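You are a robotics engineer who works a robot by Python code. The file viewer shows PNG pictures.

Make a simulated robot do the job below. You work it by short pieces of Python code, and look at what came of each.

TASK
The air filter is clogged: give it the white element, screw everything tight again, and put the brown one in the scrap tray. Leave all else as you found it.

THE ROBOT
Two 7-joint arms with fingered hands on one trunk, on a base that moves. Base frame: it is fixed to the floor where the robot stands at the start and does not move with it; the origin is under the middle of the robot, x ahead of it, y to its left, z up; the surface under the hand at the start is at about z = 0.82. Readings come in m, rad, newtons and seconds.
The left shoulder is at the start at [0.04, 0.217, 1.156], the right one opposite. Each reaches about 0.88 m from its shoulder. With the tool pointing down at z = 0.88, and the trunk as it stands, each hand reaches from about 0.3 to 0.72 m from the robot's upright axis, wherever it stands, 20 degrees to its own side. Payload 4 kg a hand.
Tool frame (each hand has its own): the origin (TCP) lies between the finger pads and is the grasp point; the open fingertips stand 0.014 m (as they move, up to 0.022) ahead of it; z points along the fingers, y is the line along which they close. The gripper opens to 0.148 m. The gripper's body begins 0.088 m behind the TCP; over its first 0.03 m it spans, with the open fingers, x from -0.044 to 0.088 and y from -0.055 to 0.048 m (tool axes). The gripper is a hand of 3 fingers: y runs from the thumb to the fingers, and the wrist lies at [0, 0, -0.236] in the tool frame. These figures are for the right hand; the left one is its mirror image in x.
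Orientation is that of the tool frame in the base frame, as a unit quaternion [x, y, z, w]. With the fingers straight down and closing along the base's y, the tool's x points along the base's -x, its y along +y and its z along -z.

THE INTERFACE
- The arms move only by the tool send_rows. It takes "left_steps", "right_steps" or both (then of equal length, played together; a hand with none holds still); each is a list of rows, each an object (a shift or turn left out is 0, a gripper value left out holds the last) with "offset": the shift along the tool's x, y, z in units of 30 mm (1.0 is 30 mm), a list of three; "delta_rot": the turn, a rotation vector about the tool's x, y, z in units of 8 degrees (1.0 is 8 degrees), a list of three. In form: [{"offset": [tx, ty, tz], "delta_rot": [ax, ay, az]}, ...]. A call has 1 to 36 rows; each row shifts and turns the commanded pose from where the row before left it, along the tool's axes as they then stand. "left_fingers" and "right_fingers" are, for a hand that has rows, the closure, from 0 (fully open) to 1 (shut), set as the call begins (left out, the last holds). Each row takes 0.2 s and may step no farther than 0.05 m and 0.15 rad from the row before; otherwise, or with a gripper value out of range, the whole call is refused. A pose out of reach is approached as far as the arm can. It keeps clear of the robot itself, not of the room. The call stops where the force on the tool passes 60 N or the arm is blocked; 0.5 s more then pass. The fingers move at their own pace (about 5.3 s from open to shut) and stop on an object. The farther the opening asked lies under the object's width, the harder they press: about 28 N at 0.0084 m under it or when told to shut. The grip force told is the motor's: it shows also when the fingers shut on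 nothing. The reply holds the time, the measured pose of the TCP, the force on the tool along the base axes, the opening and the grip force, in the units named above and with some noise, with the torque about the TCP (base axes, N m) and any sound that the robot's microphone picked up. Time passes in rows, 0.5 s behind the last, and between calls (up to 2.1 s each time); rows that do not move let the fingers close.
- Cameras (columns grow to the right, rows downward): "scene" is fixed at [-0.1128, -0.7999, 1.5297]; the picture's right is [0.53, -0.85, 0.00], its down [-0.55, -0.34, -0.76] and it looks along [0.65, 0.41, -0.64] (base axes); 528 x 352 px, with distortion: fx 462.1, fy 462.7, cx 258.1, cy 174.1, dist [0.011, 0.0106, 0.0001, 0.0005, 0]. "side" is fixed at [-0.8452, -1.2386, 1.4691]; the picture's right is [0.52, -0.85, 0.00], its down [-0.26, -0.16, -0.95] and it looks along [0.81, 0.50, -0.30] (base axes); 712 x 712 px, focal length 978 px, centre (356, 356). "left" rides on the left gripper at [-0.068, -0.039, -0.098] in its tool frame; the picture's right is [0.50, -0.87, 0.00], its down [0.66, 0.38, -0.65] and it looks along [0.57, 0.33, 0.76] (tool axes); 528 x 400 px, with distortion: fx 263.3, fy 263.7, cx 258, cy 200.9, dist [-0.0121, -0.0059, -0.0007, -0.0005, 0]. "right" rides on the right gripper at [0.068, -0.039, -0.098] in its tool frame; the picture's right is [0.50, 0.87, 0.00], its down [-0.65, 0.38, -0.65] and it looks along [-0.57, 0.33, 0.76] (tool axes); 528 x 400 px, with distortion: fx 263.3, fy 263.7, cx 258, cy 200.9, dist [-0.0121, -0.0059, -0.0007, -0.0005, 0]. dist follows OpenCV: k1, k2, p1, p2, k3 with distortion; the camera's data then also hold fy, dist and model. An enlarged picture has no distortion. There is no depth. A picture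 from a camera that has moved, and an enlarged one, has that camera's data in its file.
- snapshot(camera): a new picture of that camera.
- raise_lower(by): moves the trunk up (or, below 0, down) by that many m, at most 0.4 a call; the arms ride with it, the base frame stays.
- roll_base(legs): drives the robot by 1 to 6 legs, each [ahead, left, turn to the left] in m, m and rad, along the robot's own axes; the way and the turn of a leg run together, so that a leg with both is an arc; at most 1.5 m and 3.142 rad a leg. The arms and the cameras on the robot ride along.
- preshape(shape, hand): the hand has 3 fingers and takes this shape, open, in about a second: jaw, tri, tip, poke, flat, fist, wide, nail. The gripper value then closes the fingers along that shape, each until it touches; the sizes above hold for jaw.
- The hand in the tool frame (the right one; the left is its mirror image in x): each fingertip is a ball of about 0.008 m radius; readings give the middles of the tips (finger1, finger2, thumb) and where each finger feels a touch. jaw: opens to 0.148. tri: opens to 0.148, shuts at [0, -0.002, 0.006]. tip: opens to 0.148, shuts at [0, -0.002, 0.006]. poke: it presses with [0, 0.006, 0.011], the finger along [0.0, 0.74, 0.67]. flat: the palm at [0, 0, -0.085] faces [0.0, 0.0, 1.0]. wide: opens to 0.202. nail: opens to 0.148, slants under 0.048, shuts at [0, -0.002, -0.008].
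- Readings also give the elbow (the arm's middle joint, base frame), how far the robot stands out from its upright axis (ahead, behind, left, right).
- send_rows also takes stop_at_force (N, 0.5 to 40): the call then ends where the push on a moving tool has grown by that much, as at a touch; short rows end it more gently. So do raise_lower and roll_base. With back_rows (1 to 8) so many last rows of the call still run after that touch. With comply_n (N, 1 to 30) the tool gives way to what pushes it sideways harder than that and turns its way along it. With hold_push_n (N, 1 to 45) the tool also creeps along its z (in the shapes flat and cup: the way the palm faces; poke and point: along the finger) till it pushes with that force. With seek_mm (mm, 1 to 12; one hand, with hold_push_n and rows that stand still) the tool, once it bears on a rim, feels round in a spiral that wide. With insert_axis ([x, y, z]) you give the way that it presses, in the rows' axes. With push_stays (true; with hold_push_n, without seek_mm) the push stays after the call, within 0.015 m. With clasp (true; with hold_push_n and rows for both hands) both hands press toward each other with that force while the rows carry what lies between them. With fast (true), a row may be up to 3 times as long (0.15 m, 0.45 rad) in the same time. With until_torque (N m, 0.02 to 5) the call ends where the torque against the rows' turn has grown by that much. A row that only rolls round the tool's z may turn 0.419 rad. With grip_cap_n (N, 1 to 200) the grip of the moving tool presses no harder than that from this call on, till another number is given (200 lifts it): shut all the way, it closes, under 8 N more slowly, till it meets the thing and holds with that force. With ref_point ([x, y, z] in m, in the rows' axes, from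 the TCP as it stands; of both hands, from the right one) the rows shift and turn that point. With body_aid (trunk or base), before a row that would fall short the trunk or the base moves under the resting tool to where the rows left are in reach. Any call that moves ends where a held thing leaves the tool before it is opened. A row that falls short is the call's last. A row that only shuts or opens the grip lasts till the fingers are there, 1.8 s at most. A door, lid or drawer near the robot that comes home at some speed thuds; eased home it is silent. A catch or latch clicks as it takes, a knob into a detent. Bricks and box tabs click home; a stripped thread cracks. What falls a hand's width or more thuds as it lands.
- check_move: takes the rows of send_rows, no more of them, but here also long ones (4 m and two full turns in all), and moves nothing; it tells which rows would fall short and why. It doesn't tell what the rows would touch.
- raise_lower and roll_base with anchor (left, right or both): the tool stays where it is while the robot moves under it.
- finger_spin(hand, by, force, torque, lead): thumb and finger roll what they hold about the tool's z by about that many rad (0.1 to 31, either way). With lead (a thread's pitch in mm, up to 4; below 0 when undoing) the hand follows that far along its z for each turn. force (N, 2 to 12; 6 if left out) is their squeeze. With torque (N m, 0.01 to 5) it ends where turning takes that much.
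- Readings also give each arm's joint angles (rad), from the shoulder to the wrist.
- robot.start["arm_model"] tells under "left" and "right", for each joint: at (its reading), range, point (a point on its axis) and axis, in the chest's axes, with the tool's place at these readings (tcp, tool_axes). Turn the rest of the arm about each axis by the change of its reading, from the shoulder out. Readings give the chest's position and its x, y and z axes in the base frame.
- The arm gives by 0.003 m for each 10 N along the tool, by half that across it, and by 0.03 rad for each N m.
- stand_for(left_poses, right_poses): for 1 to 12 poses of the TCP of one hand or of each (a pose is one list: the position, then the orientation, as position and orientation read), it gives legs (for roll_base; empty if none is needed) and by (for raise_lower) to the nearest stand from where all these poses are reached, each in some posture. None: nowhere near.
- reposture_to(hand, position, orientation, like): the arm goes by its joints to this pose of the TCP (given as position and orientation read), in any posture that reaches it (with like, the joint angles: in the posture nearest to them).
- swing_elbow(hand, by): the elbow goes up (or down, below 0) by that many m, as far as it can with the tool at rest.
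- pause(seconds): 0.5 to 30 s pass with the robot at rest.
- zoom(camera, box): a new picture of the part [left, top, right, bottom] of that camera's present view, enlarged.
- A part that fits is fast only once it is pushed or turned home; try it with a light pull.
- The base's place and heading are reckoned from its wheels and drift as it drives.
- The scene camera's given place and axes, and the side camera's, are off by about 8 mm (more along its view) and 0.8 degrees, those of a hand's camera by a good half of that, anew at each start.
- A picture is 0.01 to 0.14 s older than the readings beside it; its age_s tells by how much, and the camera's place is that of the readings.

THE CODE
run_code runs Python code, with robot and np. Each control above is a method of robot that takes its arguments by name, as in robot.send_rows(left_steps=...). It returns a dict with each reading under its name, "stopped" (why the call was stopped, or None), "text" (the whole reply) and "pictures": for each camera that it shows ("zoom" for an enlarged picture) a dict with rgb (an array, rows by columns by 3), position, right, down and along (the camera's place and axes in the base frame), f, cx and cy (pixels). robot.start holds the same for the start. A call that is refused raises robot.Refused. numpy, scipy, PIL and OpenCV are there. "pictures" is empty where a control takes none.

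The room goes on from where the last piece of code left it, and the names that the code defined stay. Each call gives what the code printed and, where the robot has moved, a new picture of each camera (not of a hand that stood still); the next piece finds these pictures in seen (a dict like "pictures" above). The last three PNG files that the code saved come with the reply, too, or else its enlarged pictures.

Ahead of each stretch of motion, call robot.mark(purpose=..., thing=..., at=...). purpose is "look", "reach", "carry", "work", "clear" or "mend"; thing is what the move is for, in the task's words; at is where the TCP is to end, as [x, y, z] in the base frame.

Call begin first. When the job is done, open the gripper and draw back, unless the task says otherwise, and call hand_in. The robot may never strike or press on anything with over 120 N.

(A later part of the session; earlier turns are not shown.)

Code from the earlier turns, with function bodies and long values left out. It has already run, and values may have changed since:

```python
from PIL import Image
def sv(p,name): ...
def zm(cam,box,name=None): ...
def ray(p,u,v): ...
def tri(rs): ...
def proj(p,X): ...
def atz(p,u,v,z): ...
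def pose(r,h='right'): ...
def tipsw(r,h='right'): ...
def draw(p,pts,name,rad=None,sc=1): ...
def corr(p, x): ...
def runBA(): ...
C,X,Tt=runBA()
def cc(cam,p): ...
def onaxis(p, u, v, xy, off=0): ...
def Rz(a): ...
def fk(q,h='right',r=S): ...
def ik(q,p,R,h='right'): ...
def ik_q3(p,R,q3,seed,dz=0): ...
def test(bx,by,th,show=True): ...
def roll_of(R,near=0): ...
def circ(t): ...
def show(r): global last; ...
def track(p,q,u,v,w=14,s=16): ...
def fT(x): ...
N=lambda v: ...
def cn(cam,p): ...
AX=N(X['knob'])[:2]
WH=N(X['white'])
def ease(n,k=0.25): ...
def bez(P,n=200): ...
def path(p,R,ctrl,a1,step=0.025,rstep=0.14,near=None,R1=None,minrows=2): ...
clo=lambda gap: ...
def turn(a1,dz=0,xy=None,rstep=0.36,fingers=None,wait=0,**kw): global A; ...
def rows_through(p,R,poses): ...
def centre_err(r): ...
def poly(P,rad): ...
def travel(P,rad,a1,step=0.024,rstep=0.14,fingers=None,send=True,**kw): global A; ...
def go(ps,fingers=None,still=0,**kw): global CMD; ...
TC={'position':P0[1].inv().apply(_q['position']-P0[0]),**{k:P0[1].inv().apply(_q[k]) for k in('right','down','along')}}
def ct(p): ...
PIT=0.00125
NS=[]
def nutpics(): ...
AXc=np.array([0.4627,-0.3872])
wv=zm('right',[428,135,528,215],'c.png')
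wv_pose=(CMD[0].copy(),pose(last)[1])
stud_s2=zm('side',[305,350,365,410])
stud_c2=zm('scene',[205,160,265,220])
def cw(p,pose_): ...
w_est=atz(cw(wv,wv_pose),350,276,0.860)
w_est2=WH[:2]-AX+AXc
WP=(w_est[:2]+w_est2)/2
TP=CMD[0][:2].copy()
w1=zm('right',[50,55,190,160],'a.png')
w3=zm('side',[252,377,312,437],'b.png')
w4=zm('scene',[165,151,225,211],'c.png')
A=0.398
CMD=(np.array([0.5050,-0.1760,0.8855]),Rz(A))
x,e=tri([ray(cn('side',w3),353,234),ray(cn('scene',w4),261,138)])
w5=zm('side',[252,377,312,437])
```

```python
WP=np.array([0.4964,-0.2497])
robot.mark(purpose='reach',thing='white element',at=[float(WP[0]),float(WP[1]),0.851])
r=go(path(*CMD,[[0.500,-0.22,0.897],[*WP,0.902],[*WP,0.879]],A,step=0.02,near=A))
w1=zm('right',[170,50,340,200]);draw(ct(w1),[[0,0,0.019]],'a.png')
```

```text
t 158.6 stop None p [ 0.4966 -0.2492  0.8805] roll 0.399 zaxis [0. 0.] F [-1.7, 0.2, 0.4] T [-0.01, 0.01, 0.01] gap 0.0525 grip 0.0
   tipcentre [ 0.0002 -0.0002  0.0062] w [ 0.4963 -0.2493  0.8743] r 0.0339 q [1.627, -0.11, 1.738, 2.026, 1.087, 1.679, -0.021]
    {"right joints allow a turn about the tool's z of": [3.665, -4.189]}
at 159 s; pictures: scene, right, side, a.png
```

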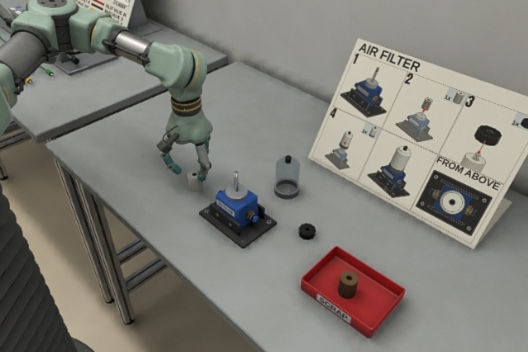

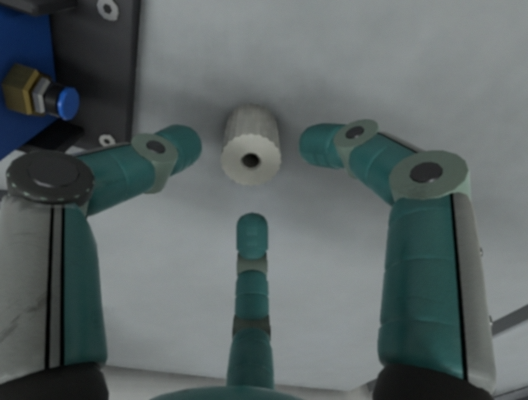

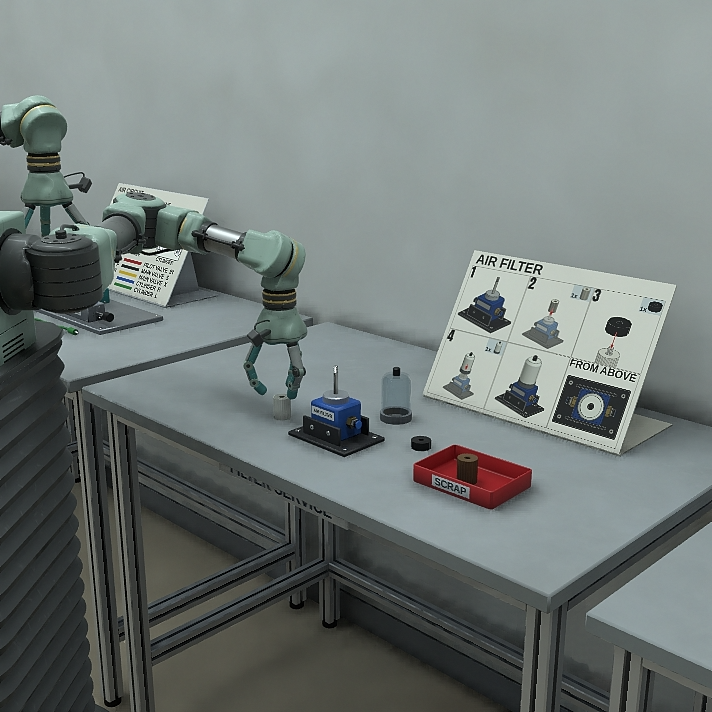

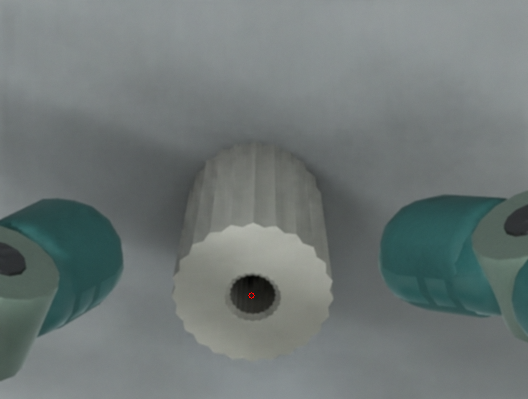

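```python
r=go(path(*CMD,[[*WP,0.851]],A,step=0.01,near=A),clo(0.042))
r=go([],1.0,still=2,grip_cap_n=10)
wh1=zm('right',[170,90,340,240],'a.png');w3=zm('side',[242,355,322,435],'b.png')
```

```text
t 159.8 stop None p [ 0.4962 -0.2489  0.8513] roll 0.399 zaxis [-0.002  0.   ] F [0.5, 0.6, 0.8] T [0.03, 0.0, 0.01] gap 0.0402 grip 0.1
   tipcentre [0.0003 0.0002 0.0057] w [ 0.496  -0.2486  0.8456] r 0.0277 q [1.557, -0.108, 1.766, 2.009, 1.164, 1.677, -0.016]
    {"right joints allow a turn about the tool's z of": [3.491, -3.84]}
t 161.2 stop None p [ 0.4962 -0.2487  0.8514] roll 0.399 zaxis [0. 0.] F [-0.2, 0.1, 0.2] T [0.02, -0.01, 0.0] gap 0.0279 grip 10.3
   tipcentre [-0.0003  0.0003  0.005 ] w [ 0.4966 -0.2485  0.8464] r 0.0205 q [1.557, -0.11, 1.766, 2.009, 1.164, 1.677, -0.016]
    {'right_mean force': [-0.38, -0.08, -0.11], 'right_touch': [[0.0131, 0.0084, 0.0047], [-0.0126, 0.0073, 0.0048], [-0.0004, -0.0156, 0.0042]], "right joints allow a turn about the tool's z of": [3.491, -3.84]}
at 161 s; pictures: scene, right, side, a.png, b.png
```

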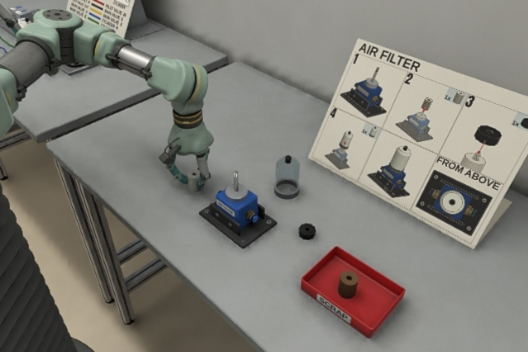

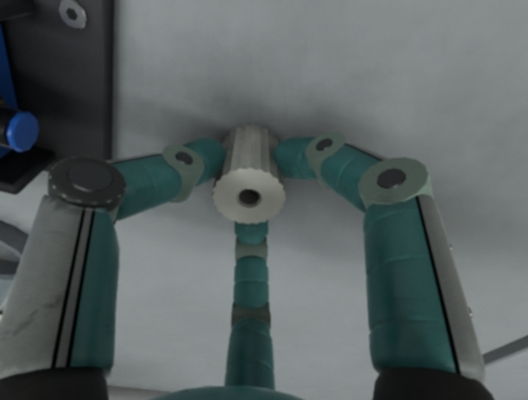

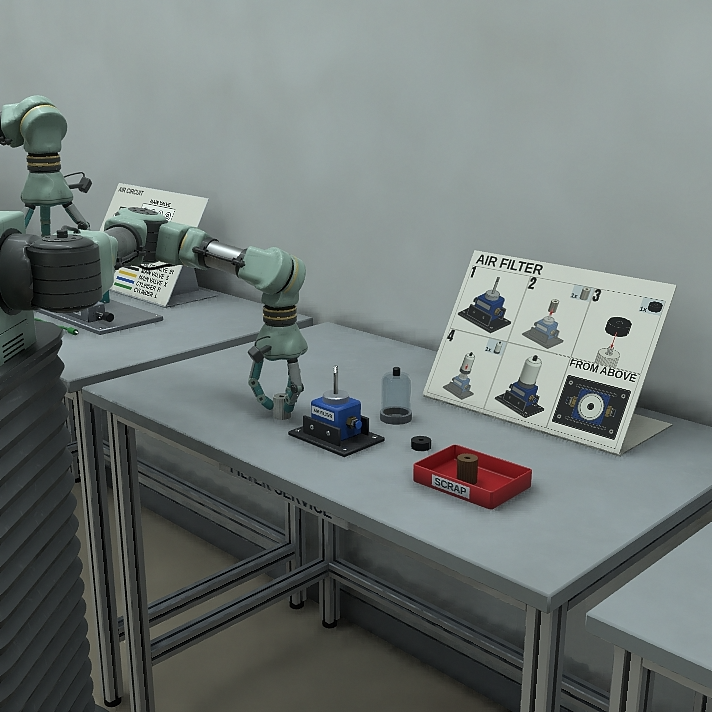

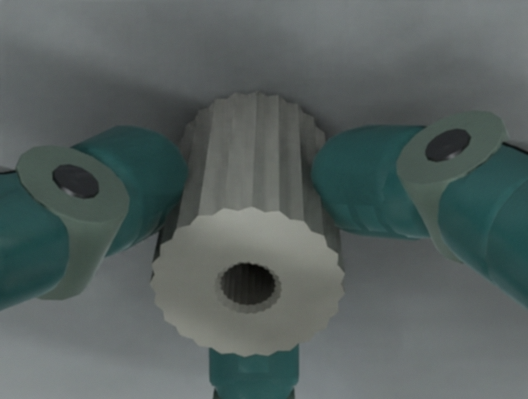

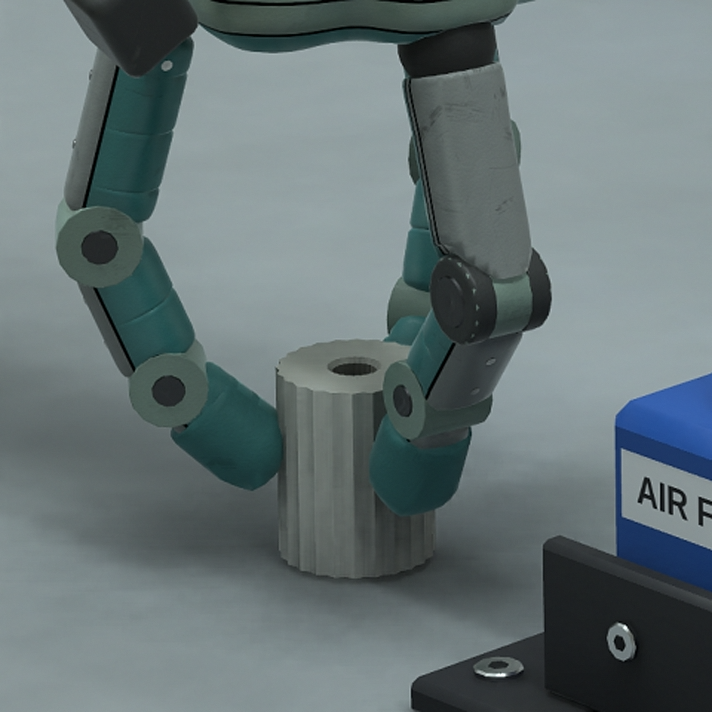

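```python
CMD=(np.array([0.4963,-0.2491,0.8513]),CMD[1]);AXc=np.array([0.4630,-0.3868])
robot.mark(purpose='carry',thing='white element',at=[0.463,-0.3868,0.933])
r=travel([[*WP,1.02],[*AXc,1.02],[*AXc,0.989]],[(0.09,0.08),(0.055,0.028)],A,step=0.028)
wh2=zm('right',[170,60,340,230],'a.png');w3=zm('side',[305,325,365,385],'b.png');w4=zm('scene',[205,135,265,195],'c.png')
```

```text
15 every row is in reach
t 164.6 stop None p [ 0.4625 -0.386   0.9876] roll 0.399 zaxis [-0.002  0.   ] F [-0.5, -1.0, 0.2] T [0.0, 0.01, -0.02] gap 0.0278 grip 9.2
   tipcentre [0.0001 0.0005 0.0053] w [ 0.4626 -0.3855  0.9823] r 0.0207 q [1.934, 0.241, 1.6, 1.888, 0.787, 1.62, -0.175]
    {'right_touch': [[0.0132, 0.0083, 0.0058], [-0.013, 0.0065, 0.0047], [-0.0003, -0.016, 0.0049]], "right joints allow a turn about the tool's z of": [4.014, -4.538]}
at 165 s; pictures: scene, right, side, a.png, b.png, c.png
```

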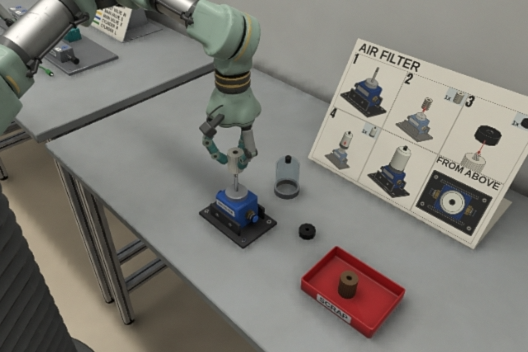

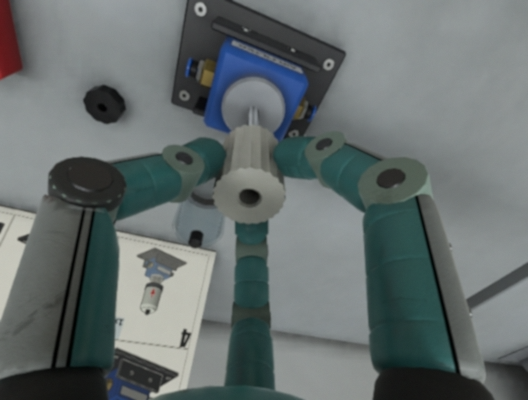

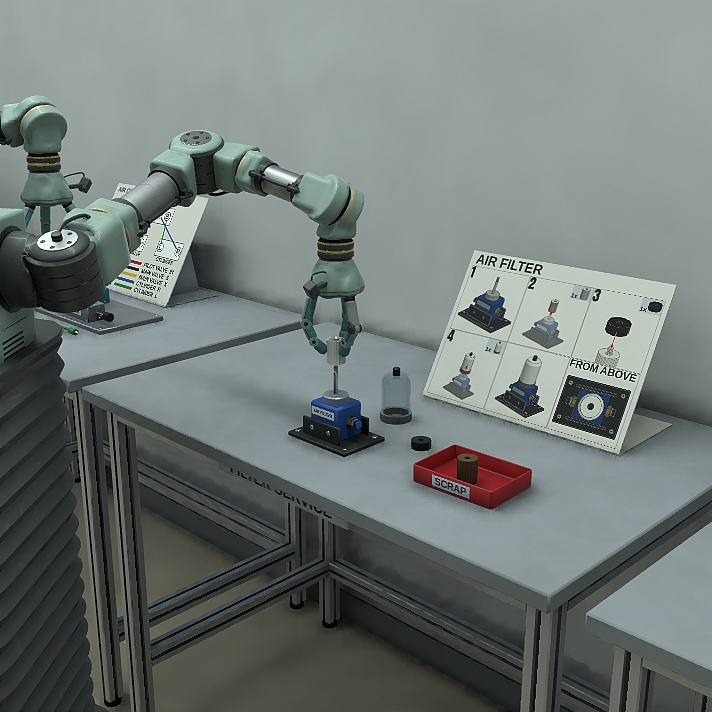

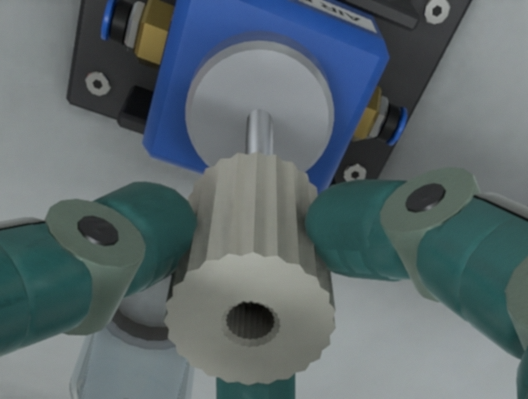

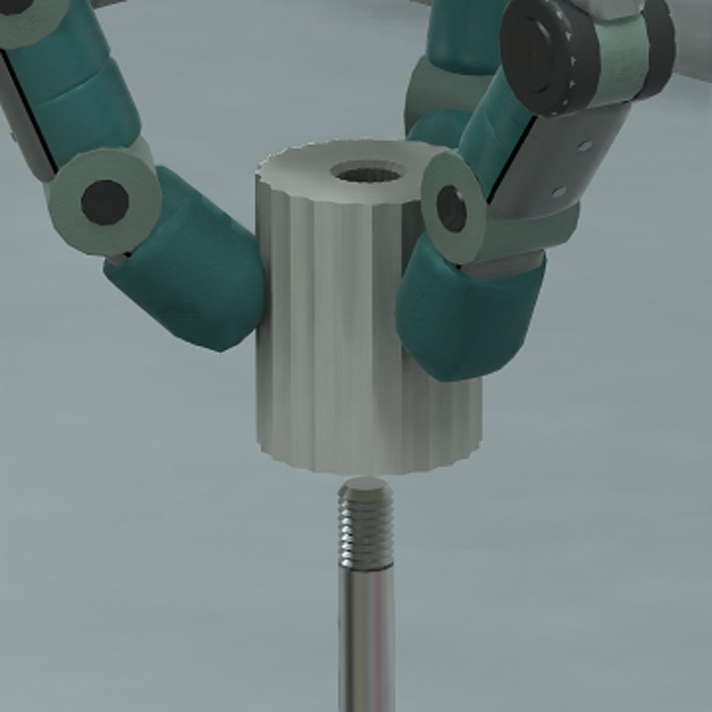

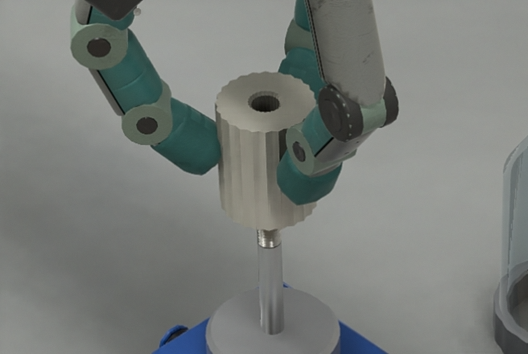

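```python
top,e=tri([ray(cn('side',w3),367.5,171.5),ray(cn('scene',w4),264,101)]);print('top',top,e)
print('stud',atz(cn('side',w3),365.5,484,0.9505),'axis',AX)
bot,e=tri([ray(cn('side',w3),370,442),ray(cn('scene',w4),267.5,199)]);print('bot',bot,e)
print('stud foot scene',atz(cn('scene',w4),272,327,0.9003))
W=ct(wh2);print('tool: stud foot',atz(W,259.5,119,0.0868),'el top',atz(W,251,323,-0.009),'el bottom near edge',atz(W,254,153,0.031)-0.016*np.array([.866,-.5,0]))
```

```text
top [ 0.4652 -0.3872  0.9975] [np.float64(0.00029058414547833406), np.float64(0.00029058414547828576)]
stud [ 0.4663 -0.3863  0.9505] axis [ 0.465  -0.3871]
bot [ 0.4653 -0.3873  0.9573] [np.float64(0.0003692683777125796), np.float64(0.0003692683777125266)]
stud foot scene [ 0.4659 -0.3864  0.9003]
tool: stud foot [-0.0002  0.0008  0.0868] el top [-0.001   0.0008 -0.009 ] el bottom near edge [-0.0014  0.0012  0.031 ]
at 165 s; pictures: none, as the robot has not moved
```

```python
xy=AXc+[-0.0002,0.0006]
zs_=[0.986,0.983,0.980,0.976,0.971,0.966,0.961,0.956,0.951,0.946,0.941,0.937,0.934,0.932,0.930,0.928]
r=go([([*xy,z],Rz(A)) for z in zs_],stop_at_force=4)
wh2=zm('right',[170,90,340,240],'a.png');w3=zm('side',[305,350,365,410],'b.png')
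```

```text
t 168.4 stop stopped in row 16 (right hand): the force on the tool changed by as much as was asked; the commanded pose now lies on the row's line, as far along as the tool got p [ 0.4628 -0.3857  0.9324] roll 0.399 zaxis [-0.    -0.002] F [0.1, 0.0, 0.9] T [-0.01, -0.01, -0.01] gap 0.0281 grip 9.7
   tipcentre [-0.0001  0.0003  0.0056] w [ 0.463  -0.3855  0.9268] r 0.0205 q [1.81, 0.258, 1.691, 1.915, 0.946, 1.58, -0.206]
    {'right_touch': [[0.0135, 0.0078, 0.0043], [-0.0141, 0.0068, 0.0065], [0.0, -0.0158, 0.0052]], "right joints allow a turn about the tool's z of": [4.014, -4.712], 'stopped in row 16 (right hand)': "the force on the tool changed by as much as was asked; the commanded pose now lies on the row's line, as far along as the tool got"}
at 168 s; pictures: scene, right, side, a.png, b.png
```

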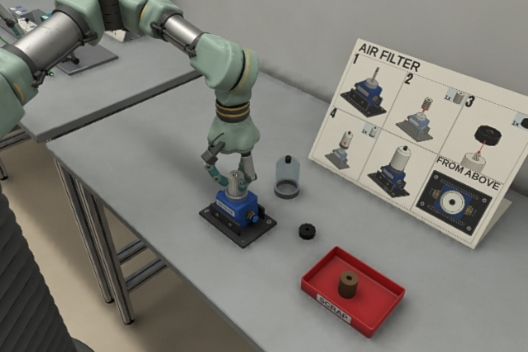

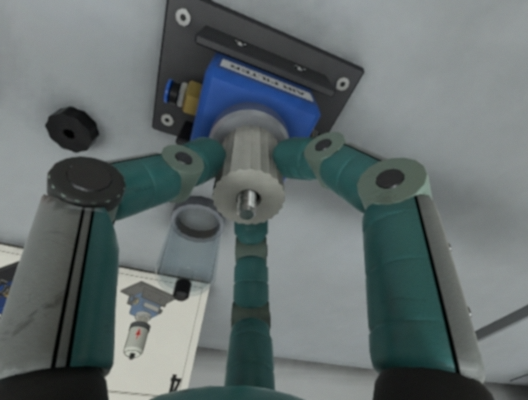

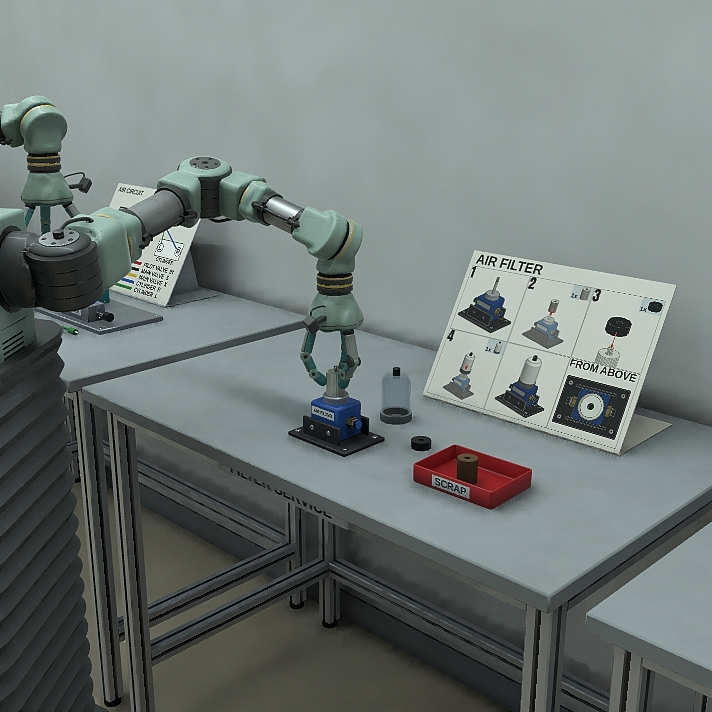

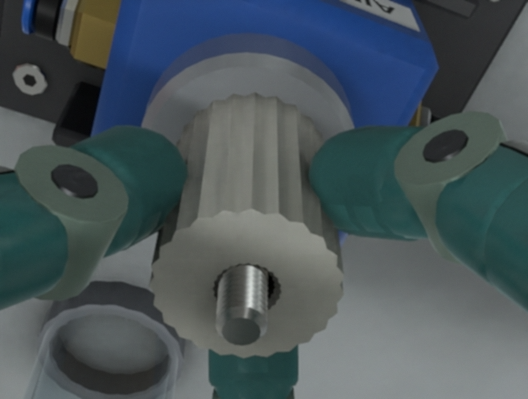

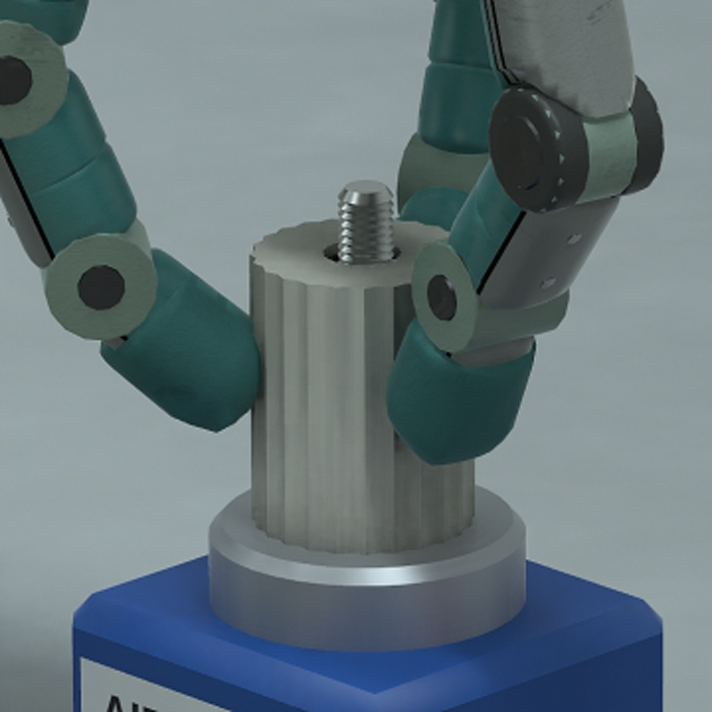

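```python
CMD=(np.array([0.4627,-0.3857,0.9323]),CMD[1]);AXc=np.array([0.4629,-0.3867]);NP_=np.array([0.5041,-0.5297])
robot.mark(purpose='clear',thing='white element',at=[0.463,-0.386,0.985])
r=go([],clo(0.05),still=1)
robot.mark(purpose='reach',thing='black nut',at=[0.504,-0.5297,0.8355])
r=travel([[*CMD[0][:2],1.0],[*NP_,1.0],[*NP_,0.856]],[(0.035,0.04),(0.08,0.10)],-0.65,step=0.028)
w1=zm('right',[170,50,340,200]);draw(ct(w1),[[0,0,0.022]],'a.png');zm('side',[305,350,365,410],'b.png');
```

```text
t 169.6 stop None p [ 0.4627 -0.3857  0.9321] roll 0.399 zaxis [0. 0.] F [-0.1, 0.1, -0.3] T [-0.01, 0.0, 0.0] gap 0.05 grip 0.0
   tipcentre [-0.0001 -0.0004  0.006 ] w [ 0.4626 -0.3861  0.9261] r 0.0322 q [1.81, 0.258, 1.691, 1.916, 0.946, 1.58, -0.206]
    {'right_mean force': [0.28, 0.01, 0.77], "right joints allow a turn about the tool's z of": [4.014, -4.712]}
16 every row is in reach
t 173.2 stop None p [ 0.5056 -0.5304  0.8559] roll -0.647 zaxis [-0.002 -0.001] F [0.5, -0.7, -0.6] T [0.02, -0.01, 0.02] gap 0.0503 grip 0.1
   tipcentre [-0.0001 -0.0004  0.006 ] w [ 0.5059 -0.5307  0.8499] r 0.0322 q [1.873, 0.749, 1.983, 1.281, 0.787, 1.257, -0.862]
    {"right joints allow a turn about the tool's z of": [4.363, -3.316]}
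at 173 s; pictures: scene, right, side, a.png, b.png
```

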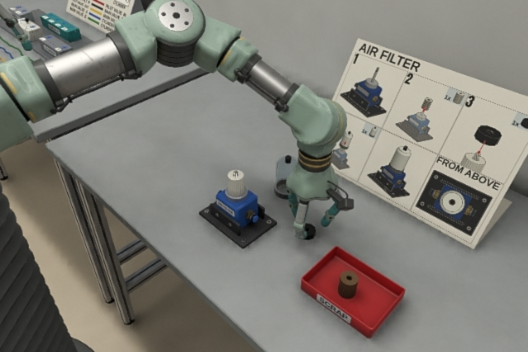

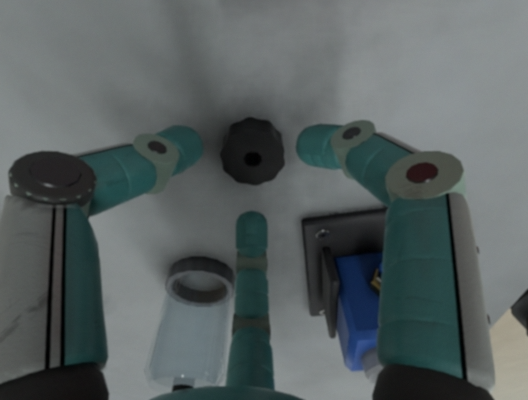

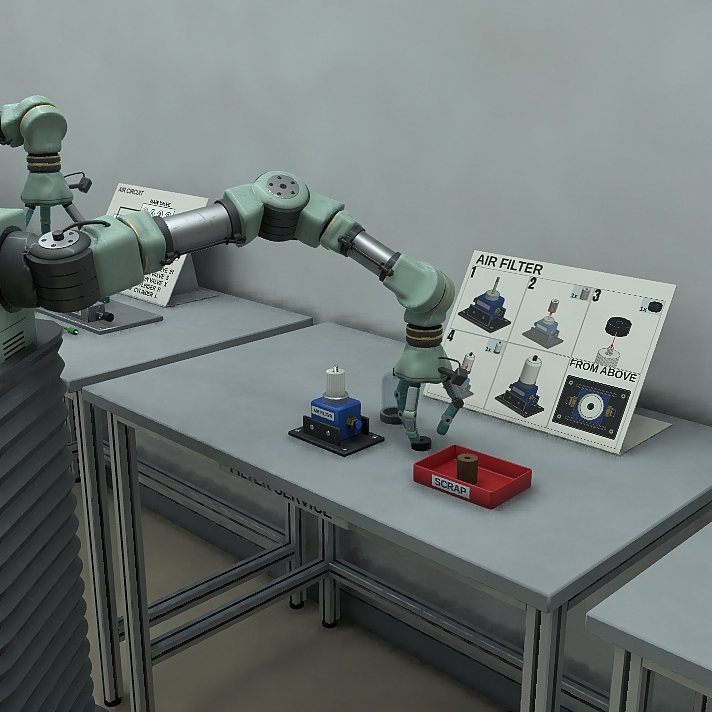

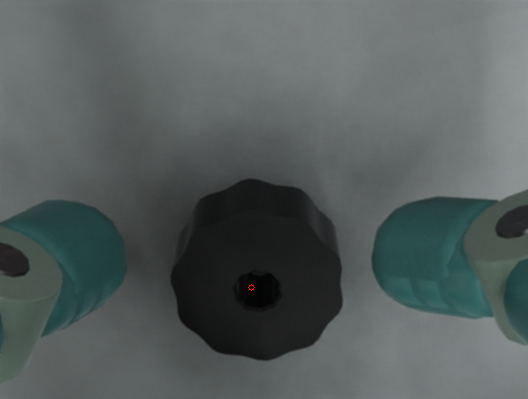

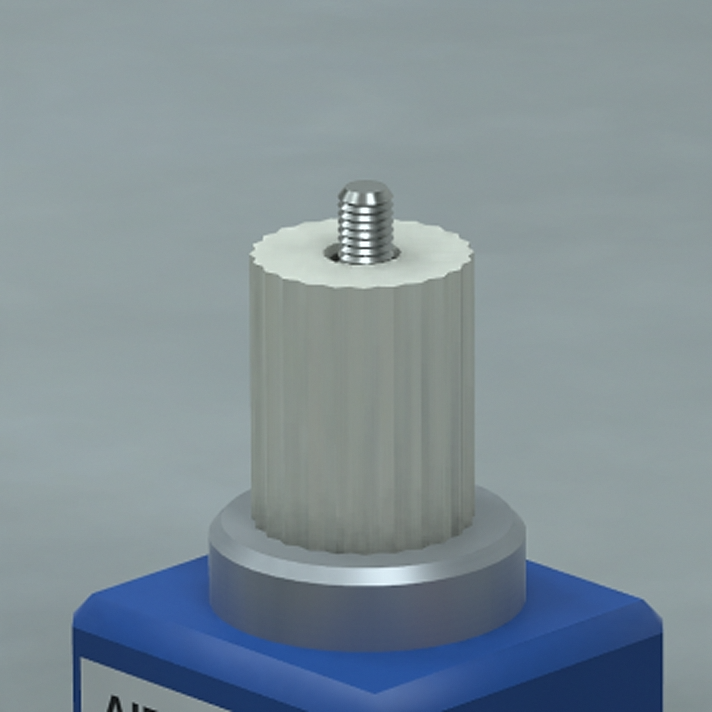

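```python
d=atz(ct(w1),258,290,0.0218);dw=CMD[1].apply([d[0],d[1],0]);print(d,dw)
CMD=(np.array([0.5052,-0.5303,0.8559]),CMD[1])
NP_=CMD[0][:2]+dw[:2]
r=go(path(*CMD,[[*NP_,0.8355]],A,step=0.007,near=A),clo(0.043))
r=go([],1.0,still=2,grip_cap_n=14)
nh=zm('right',[170,70,340,220],'a.png');w3=zm('side',[370,370,460,460],'b.png')
```

```text
[0.0002 0.0014 0.0218] [-0.001  0.001  0.   ]
t 174.4 stop None p [ 0.5037 -0.5286  0.8351] roll -0.647 zaxis [-0.002 -0.001] F [0.5, -0.1, -0.1] T [0.0, -0.01, 0.01] gap 0.0421 grip 0.1
   tipcentre [0.0007 0.0004 0.0055] w [ 0.5029 -0.5287  0.8296] r 0.0288 q [1.827, 0.761, 2.03, 1.276, 0.822, 1.222, -0.86]
    {'right_touch': [None, [-0.0256, 0.0112, 0.0143], None], "right joints allow a turn about the tool's z of": [4.189, -3.316]}
t 175.7 stop None p [ 0.5026 -0.5291  0.8343] roll -0.647 zaxis [-0.002 -0.001] F [-0.3, 0.4, -0.1] T [-0.04, -0.02, 0.04] gap 0.0308 grip 14.3
   tipcentre [0.0004 0.0017 0.0049] w [ 0.5012 -0.528   0.8294] r 0.0221 q [1.827, 0.759, 2.032, 1.279, 0.826, 1.218, -0.86]
    {'right_mean force': [0.27, -0.12, 0.93], 'right_touch': [[0.0164, 0.0094, 0.0045], [-0.0144, 0.0092, 0.0058], [-0.0002, -0.0158, 0.0045]], "right joints allow a turn about the tool's z of": [4.189, -3.316]}
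at 176 s; pictures: scene, right, side, a.png, b.png
```

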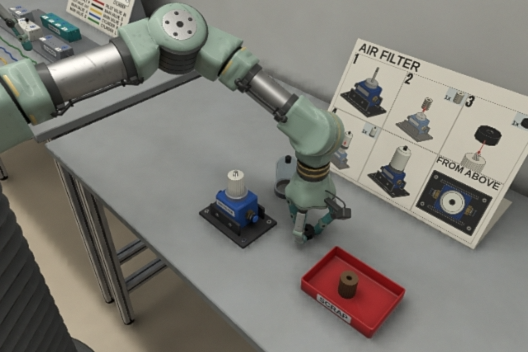

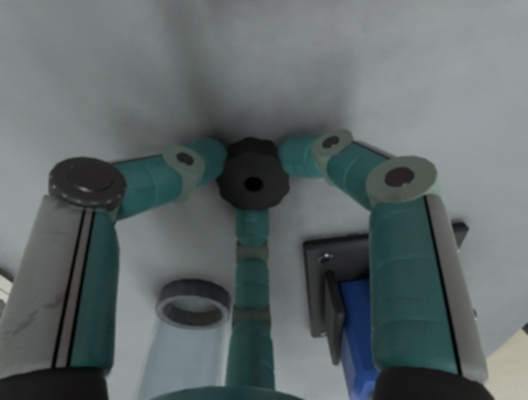

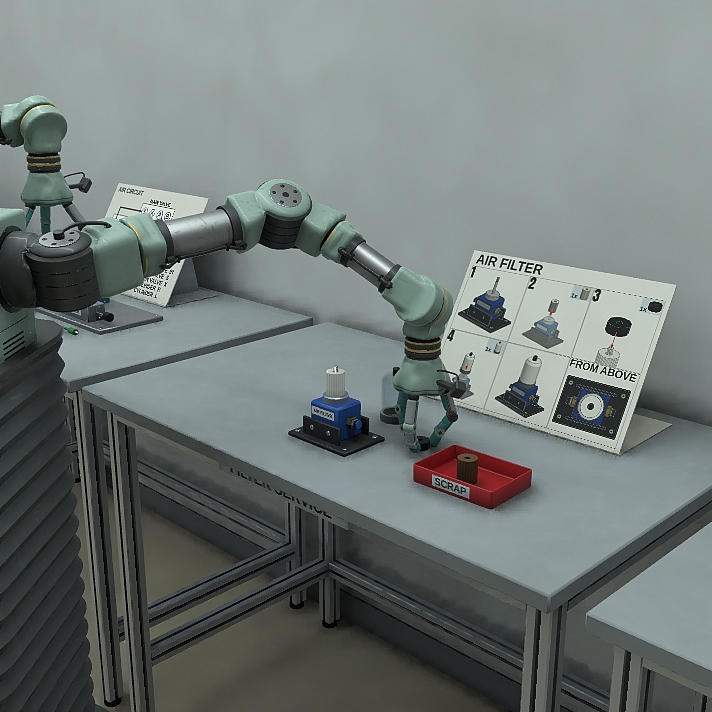

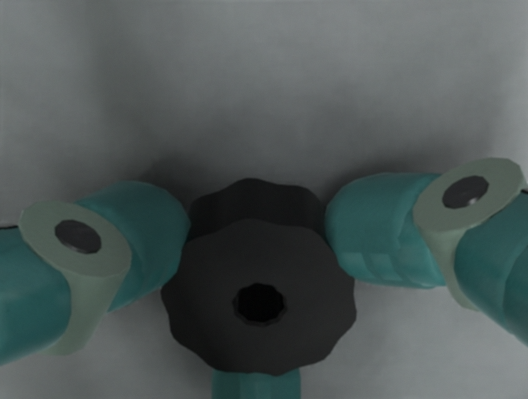

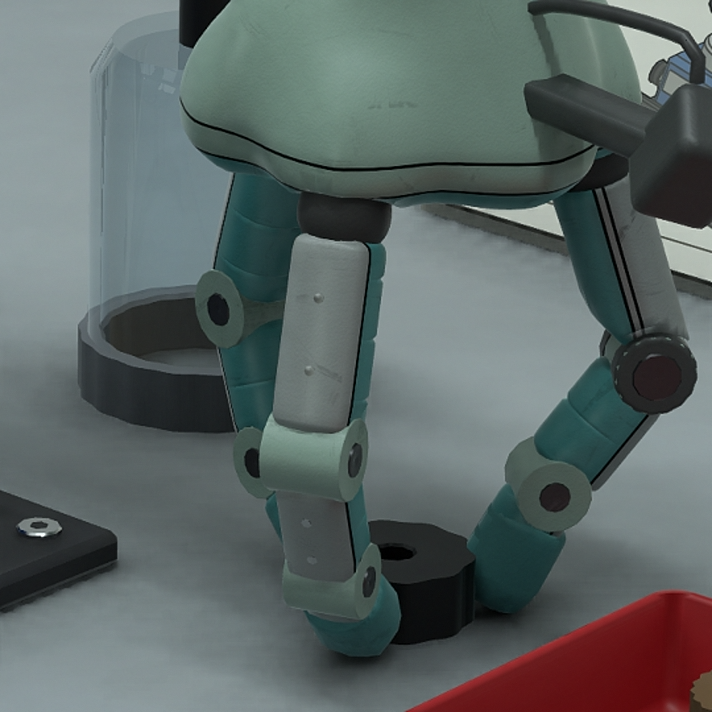

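```python
CMD=(np.array([0.5035,-0.5290,0.835]),CMD[1])
robot.mark(purpose='carry',thing='black nut',at=[0.4638,-0.3861,0.963])
xy=np.array([0.4638,-0.3861])
r=travel([[*CMD[0][:2],1.005],[*xy,1.005],[*xy,0.9715]],[(0.09,0.08),(0.055,0.03)],-1.7,step=0.028)
nh=zm('right',[170,70,340,220],'a.png');w3=zm('side',[305,335,365,395],'b.png');w4=zm('scene',[205,140,265,200],'c.png')
```

```text
15 every row is in reach
t 179.1 stop None p [ 0.4641 -0.3875  0.9737] roll -1.694 zaxis [-0.004  0.001] F [0.8, -0.6, -0.8] T [-0.01, 0.03, -0.03] gap 0.0299 grip 13.7
   tipcentre [0.0004 0.0017 0.0049] w [ 0.4624 -0.3881  0.9688] r 0.0221 q [2.374, 0.353, 1.965, 1.894, 0.595, 0.955, -1.73]
    {'right_touch': [[0.0152, 0.0084, 0.0055], [-0.0142, 0.0086, 0.0052], [0.0002, -0.0166, 0.0047]], "right joints allow a turn about the tool's z of": [6.109, -2.443]}
at 179 s; pictures: scene, right, side, a.png, b.png, c.png
```

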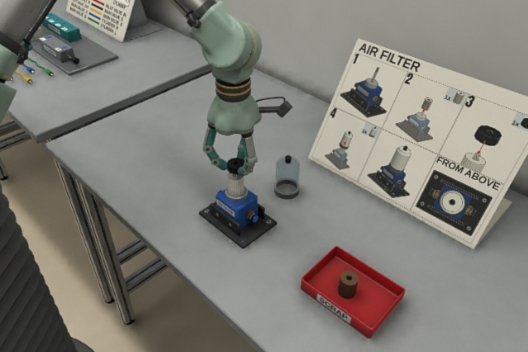

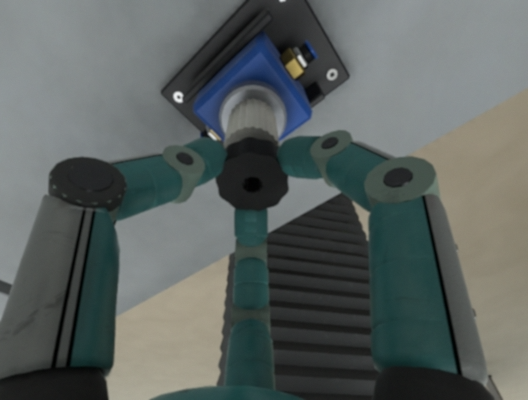

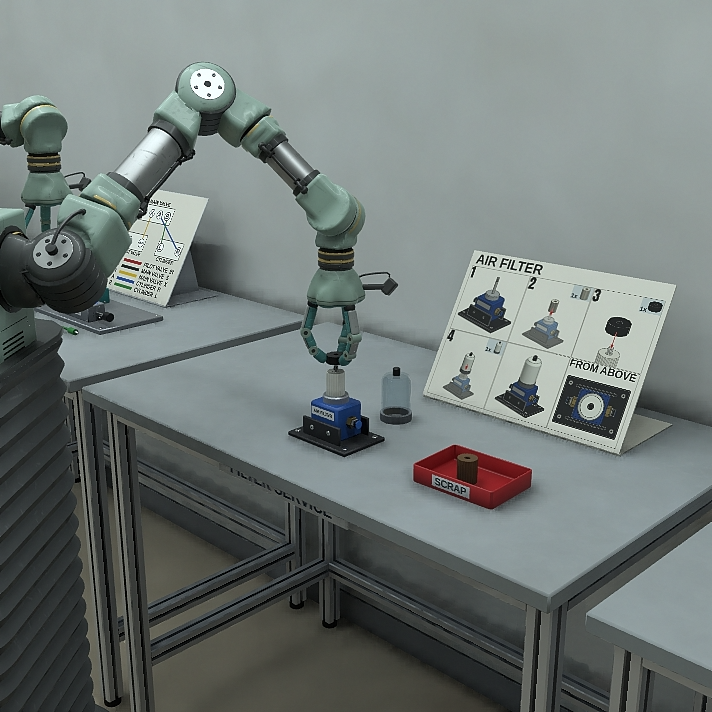

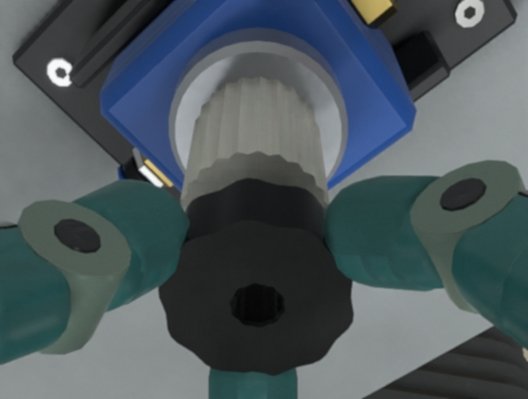

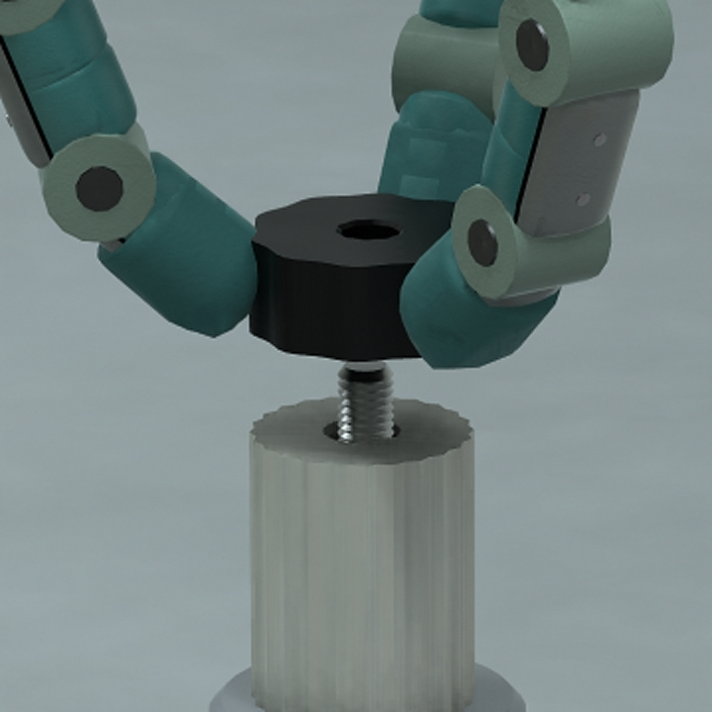

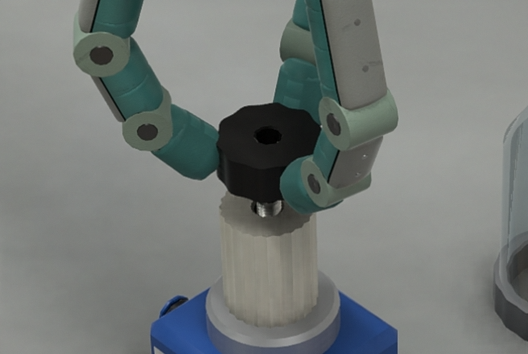

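```python
top,e=tri([ray(cn('side',w3),369,229),ray(cn('scene',w4),268,135)]);print('nut top',top,e)
sv(stud_c2,'a.png')
print('nut on thread, side ray at same z',atz(cn('side',NS[1][1]),361.3,317.3,0.9595))
W=ct(nh);print('tool: nut hole',atz(W,258,305,0.0003),'boss near rim',atz(W,258,42,0.0712)-0.0208*np.array([.866,-.5,0]))
im=Image.fromarray(np.clip(w3['rgb'].astype(float)*3,0,255).astype('uint8')[170:400,220:520]).resize((900,690));im.save('b.png')
```

```text
nut top [ 0.466  -0.3871  0.9711] [np.float64(7.002003583126464e-05), np.float64(7.002003583136344e-05)]
nut on thread, side ray at same z [ 0.4665 -0.3858  0.9595]
tool: nut hole [-0.0003  0.0019  0.0003] boss near rim [0.001  0.0005 0.0712]
at 179 s; pictures: a.png, b.png
```

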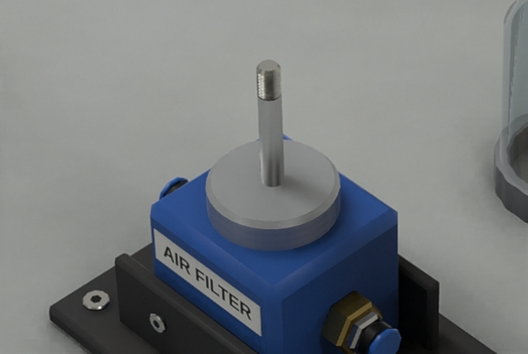

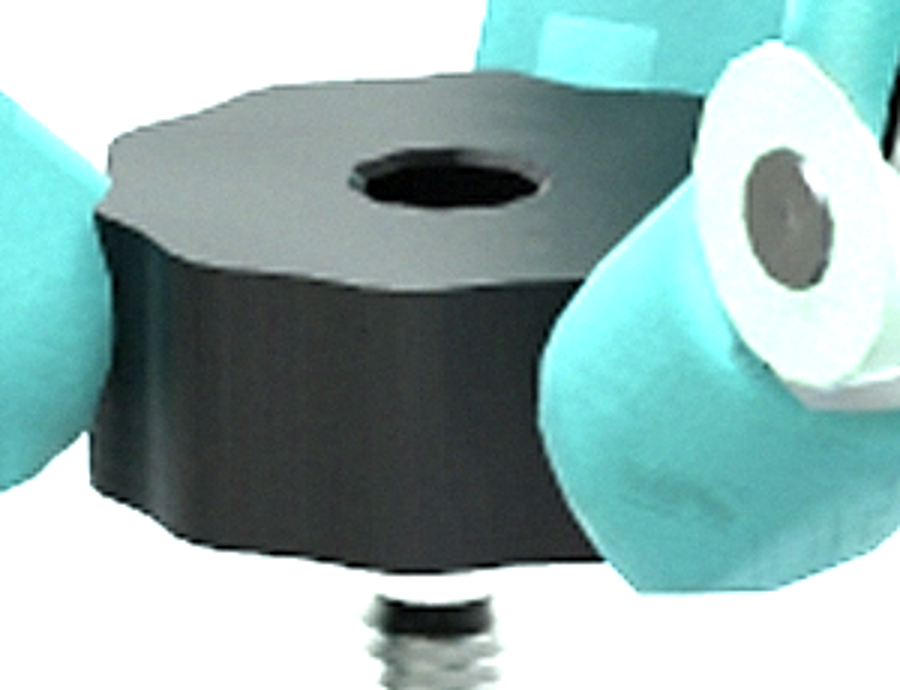

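```python
STUD,e=tri([ray(cn('side',stud_s2),365.5,187),ray(cn('scene',stud_c2),268,66)]);print(STUD,e)
d=STUD[:2]-top[:2];print(d)
xy=CMD[0][:2]+np.clip(d,-.001,.001)+[0.0001,-0.0002]
r=go([([*xy,z],Rz(A)) for z in np.arange(0.9695,0.9565,-0.0015)],stop_at_force=3)
nh=zm('right',[170,70,340,220],'a.png');w3=zm('side',[295,325,375,405],'b.png')
def nut_h():
    global w3
    w3=zm('side',[295,325,375,405],'b.png');v=track(NS[1][1],w3,361,332,24,70)
    return round(float(v[0]),1),round(float((332-v[1])/0.982+10)*1.25/6.283,2)
print('nut u, mm above seat',nut_h())
```

```text
[ 0.4653 -0.3868  0.9509] [np.float64(4.5612517683714496e-05), np.float64(4.5612517683472305e-05)]
[-0.0007  0.0003]
t 181.3 stop stopped in row 9 (right hand): the force on the tool changed by as much as was asked; the commanded pose now lies on the row's line, as far along as the tool got p [ 0.4639 -0.3869  0.9608] roll -1.692 zaxis [-0.001  0.001] F [0.7, 0.5, -1.0] T [0.03, -0.02, -0.01] gap 0.0298 grip 14.0
   tipcentre [0.0006 0.0014 0.0056] w [ 0.4626 -0.3876  0.9552] r 0.0221 q [2.361, 0.368, 1.986, 1.901, 0.625, 0.923, -1.735]
    {'right_touch': [[0.0152, 0.0089, 0.0057], [-0.0153, 0.0082, 0.0063], [-0.0001, -0.0156, 0.0061]], "right joints allow a turn about the tool's z of": [6.109, -2.443], 'stopped in row 9 (right hand)': "the force on the tool changed by as much as was asked; the commanded pose now lies on the row's line, as far along as the tool got"}
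nut u, mm above seat (360.7, 5.07)
at 181 s; pictures: scene, right, side, a.png, b.png
```

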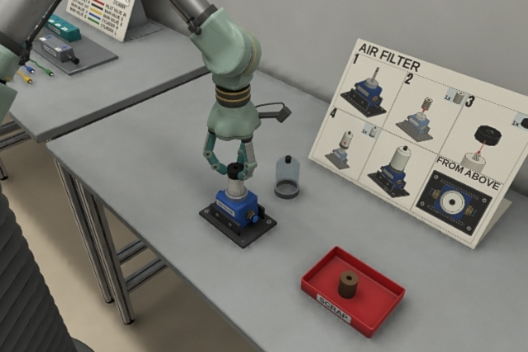

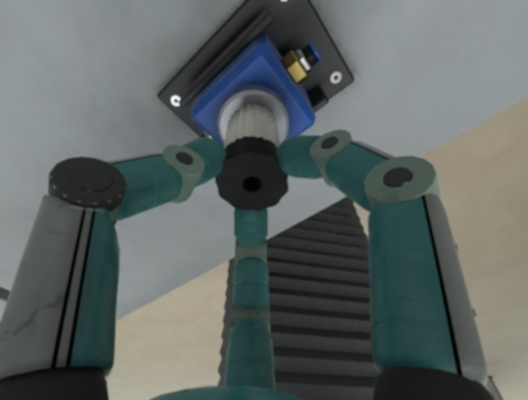

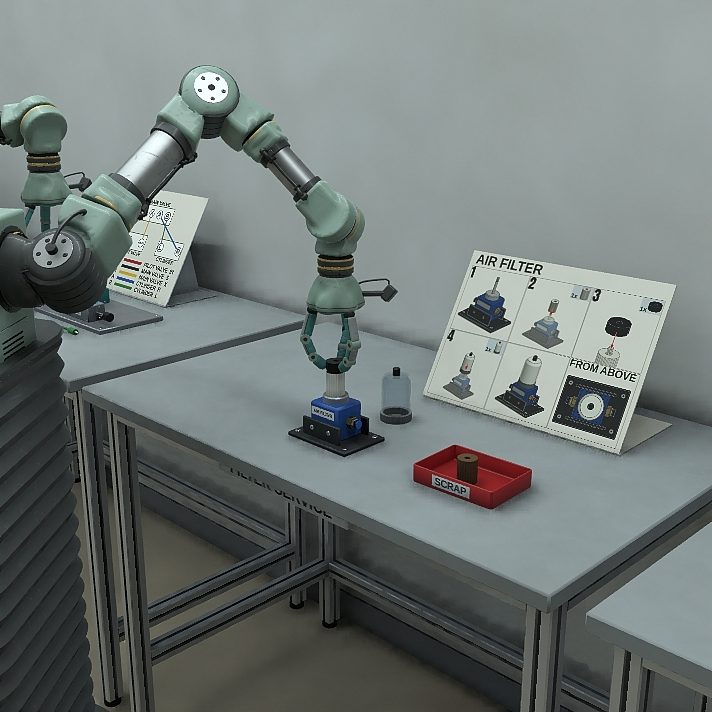

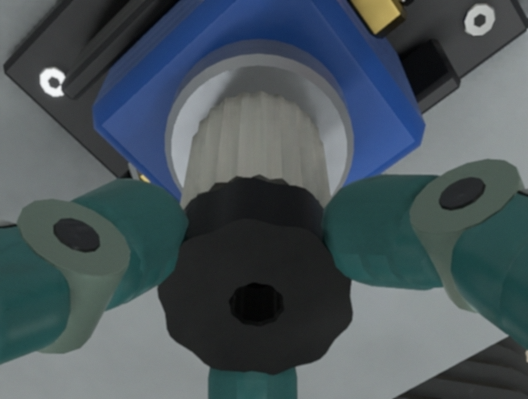

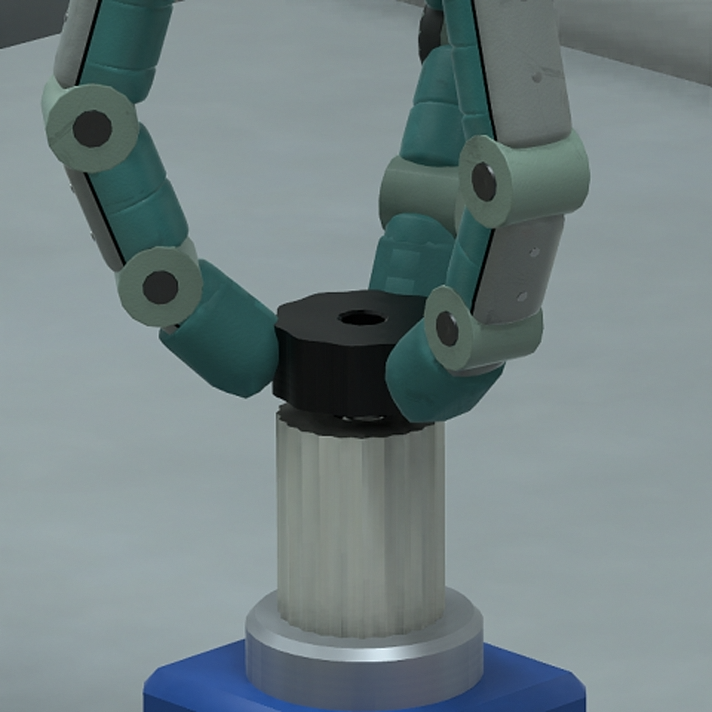

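```python
CMD=(np.array([0.4638,-0.3867,0.9606]),CMD[1]);AXc=np.array([0.4629,-0.3869])
robot.mark(purpose='work',thing='black nut (screw tight)',at=[0.4629,-0.3869,0.955])
def screw(a1,pit,push,xy,rstep=0.3,wait=0,fingers=None,**kw):
    global A
    p,R=CMD;p1=np.r_[xy,p[2]-push];a0=A
    ps=[(p,R)]*wait+([((p+p1)/2,R),(p1,R)] if push else [])+path(p1,R,[p1-[0,0,(a1-A)/6.283*pit]],a1,rstep=rstep,near=A)
    r=go(ps,fingers,**kw)
    A=a1 if not r['stopped'] else roll_of(pose(r)[1],(A+a1)/2)
    return r
r=screw(3.3,PIT,0.0018,AXc,rstep=0.28,until_torque=0.2,still=2)
nh=zm('right',[170,70,340,220],'a.png');w3=zm('side',[295,325,375,405],'b.png')
```

```text
t 186.9 stop None p [ 0.4631 -0.3867  0.9592] roll -2.985 zaxis [-0.002 -0.002] F [-0.2, 3.0, 5.7] T [0.07, 0.0, 0.02] gap 0.0304 grip 13.8
   tipcentre [ 0.0002 -0.      0.0052] w [ 0.4633 -0.3867  0.954 ] r 0.0217 q [1.401, 0.295, 1.311, 1.902, 0.667, 2.473, 2.173]
    {'right_mean force': [0.25, 2.21, 5.19], 'right_touch': [[0.0149, 0.009, 0.005], [-0.0152, 0.0079, 0.0054], [-0.0006, -0.0179, 0.0062]], "right joints allow a turn about the tool's z of": [1.047, -6.283]}
at 187 s; pictures: scene, right, side, a.png, b.png
```

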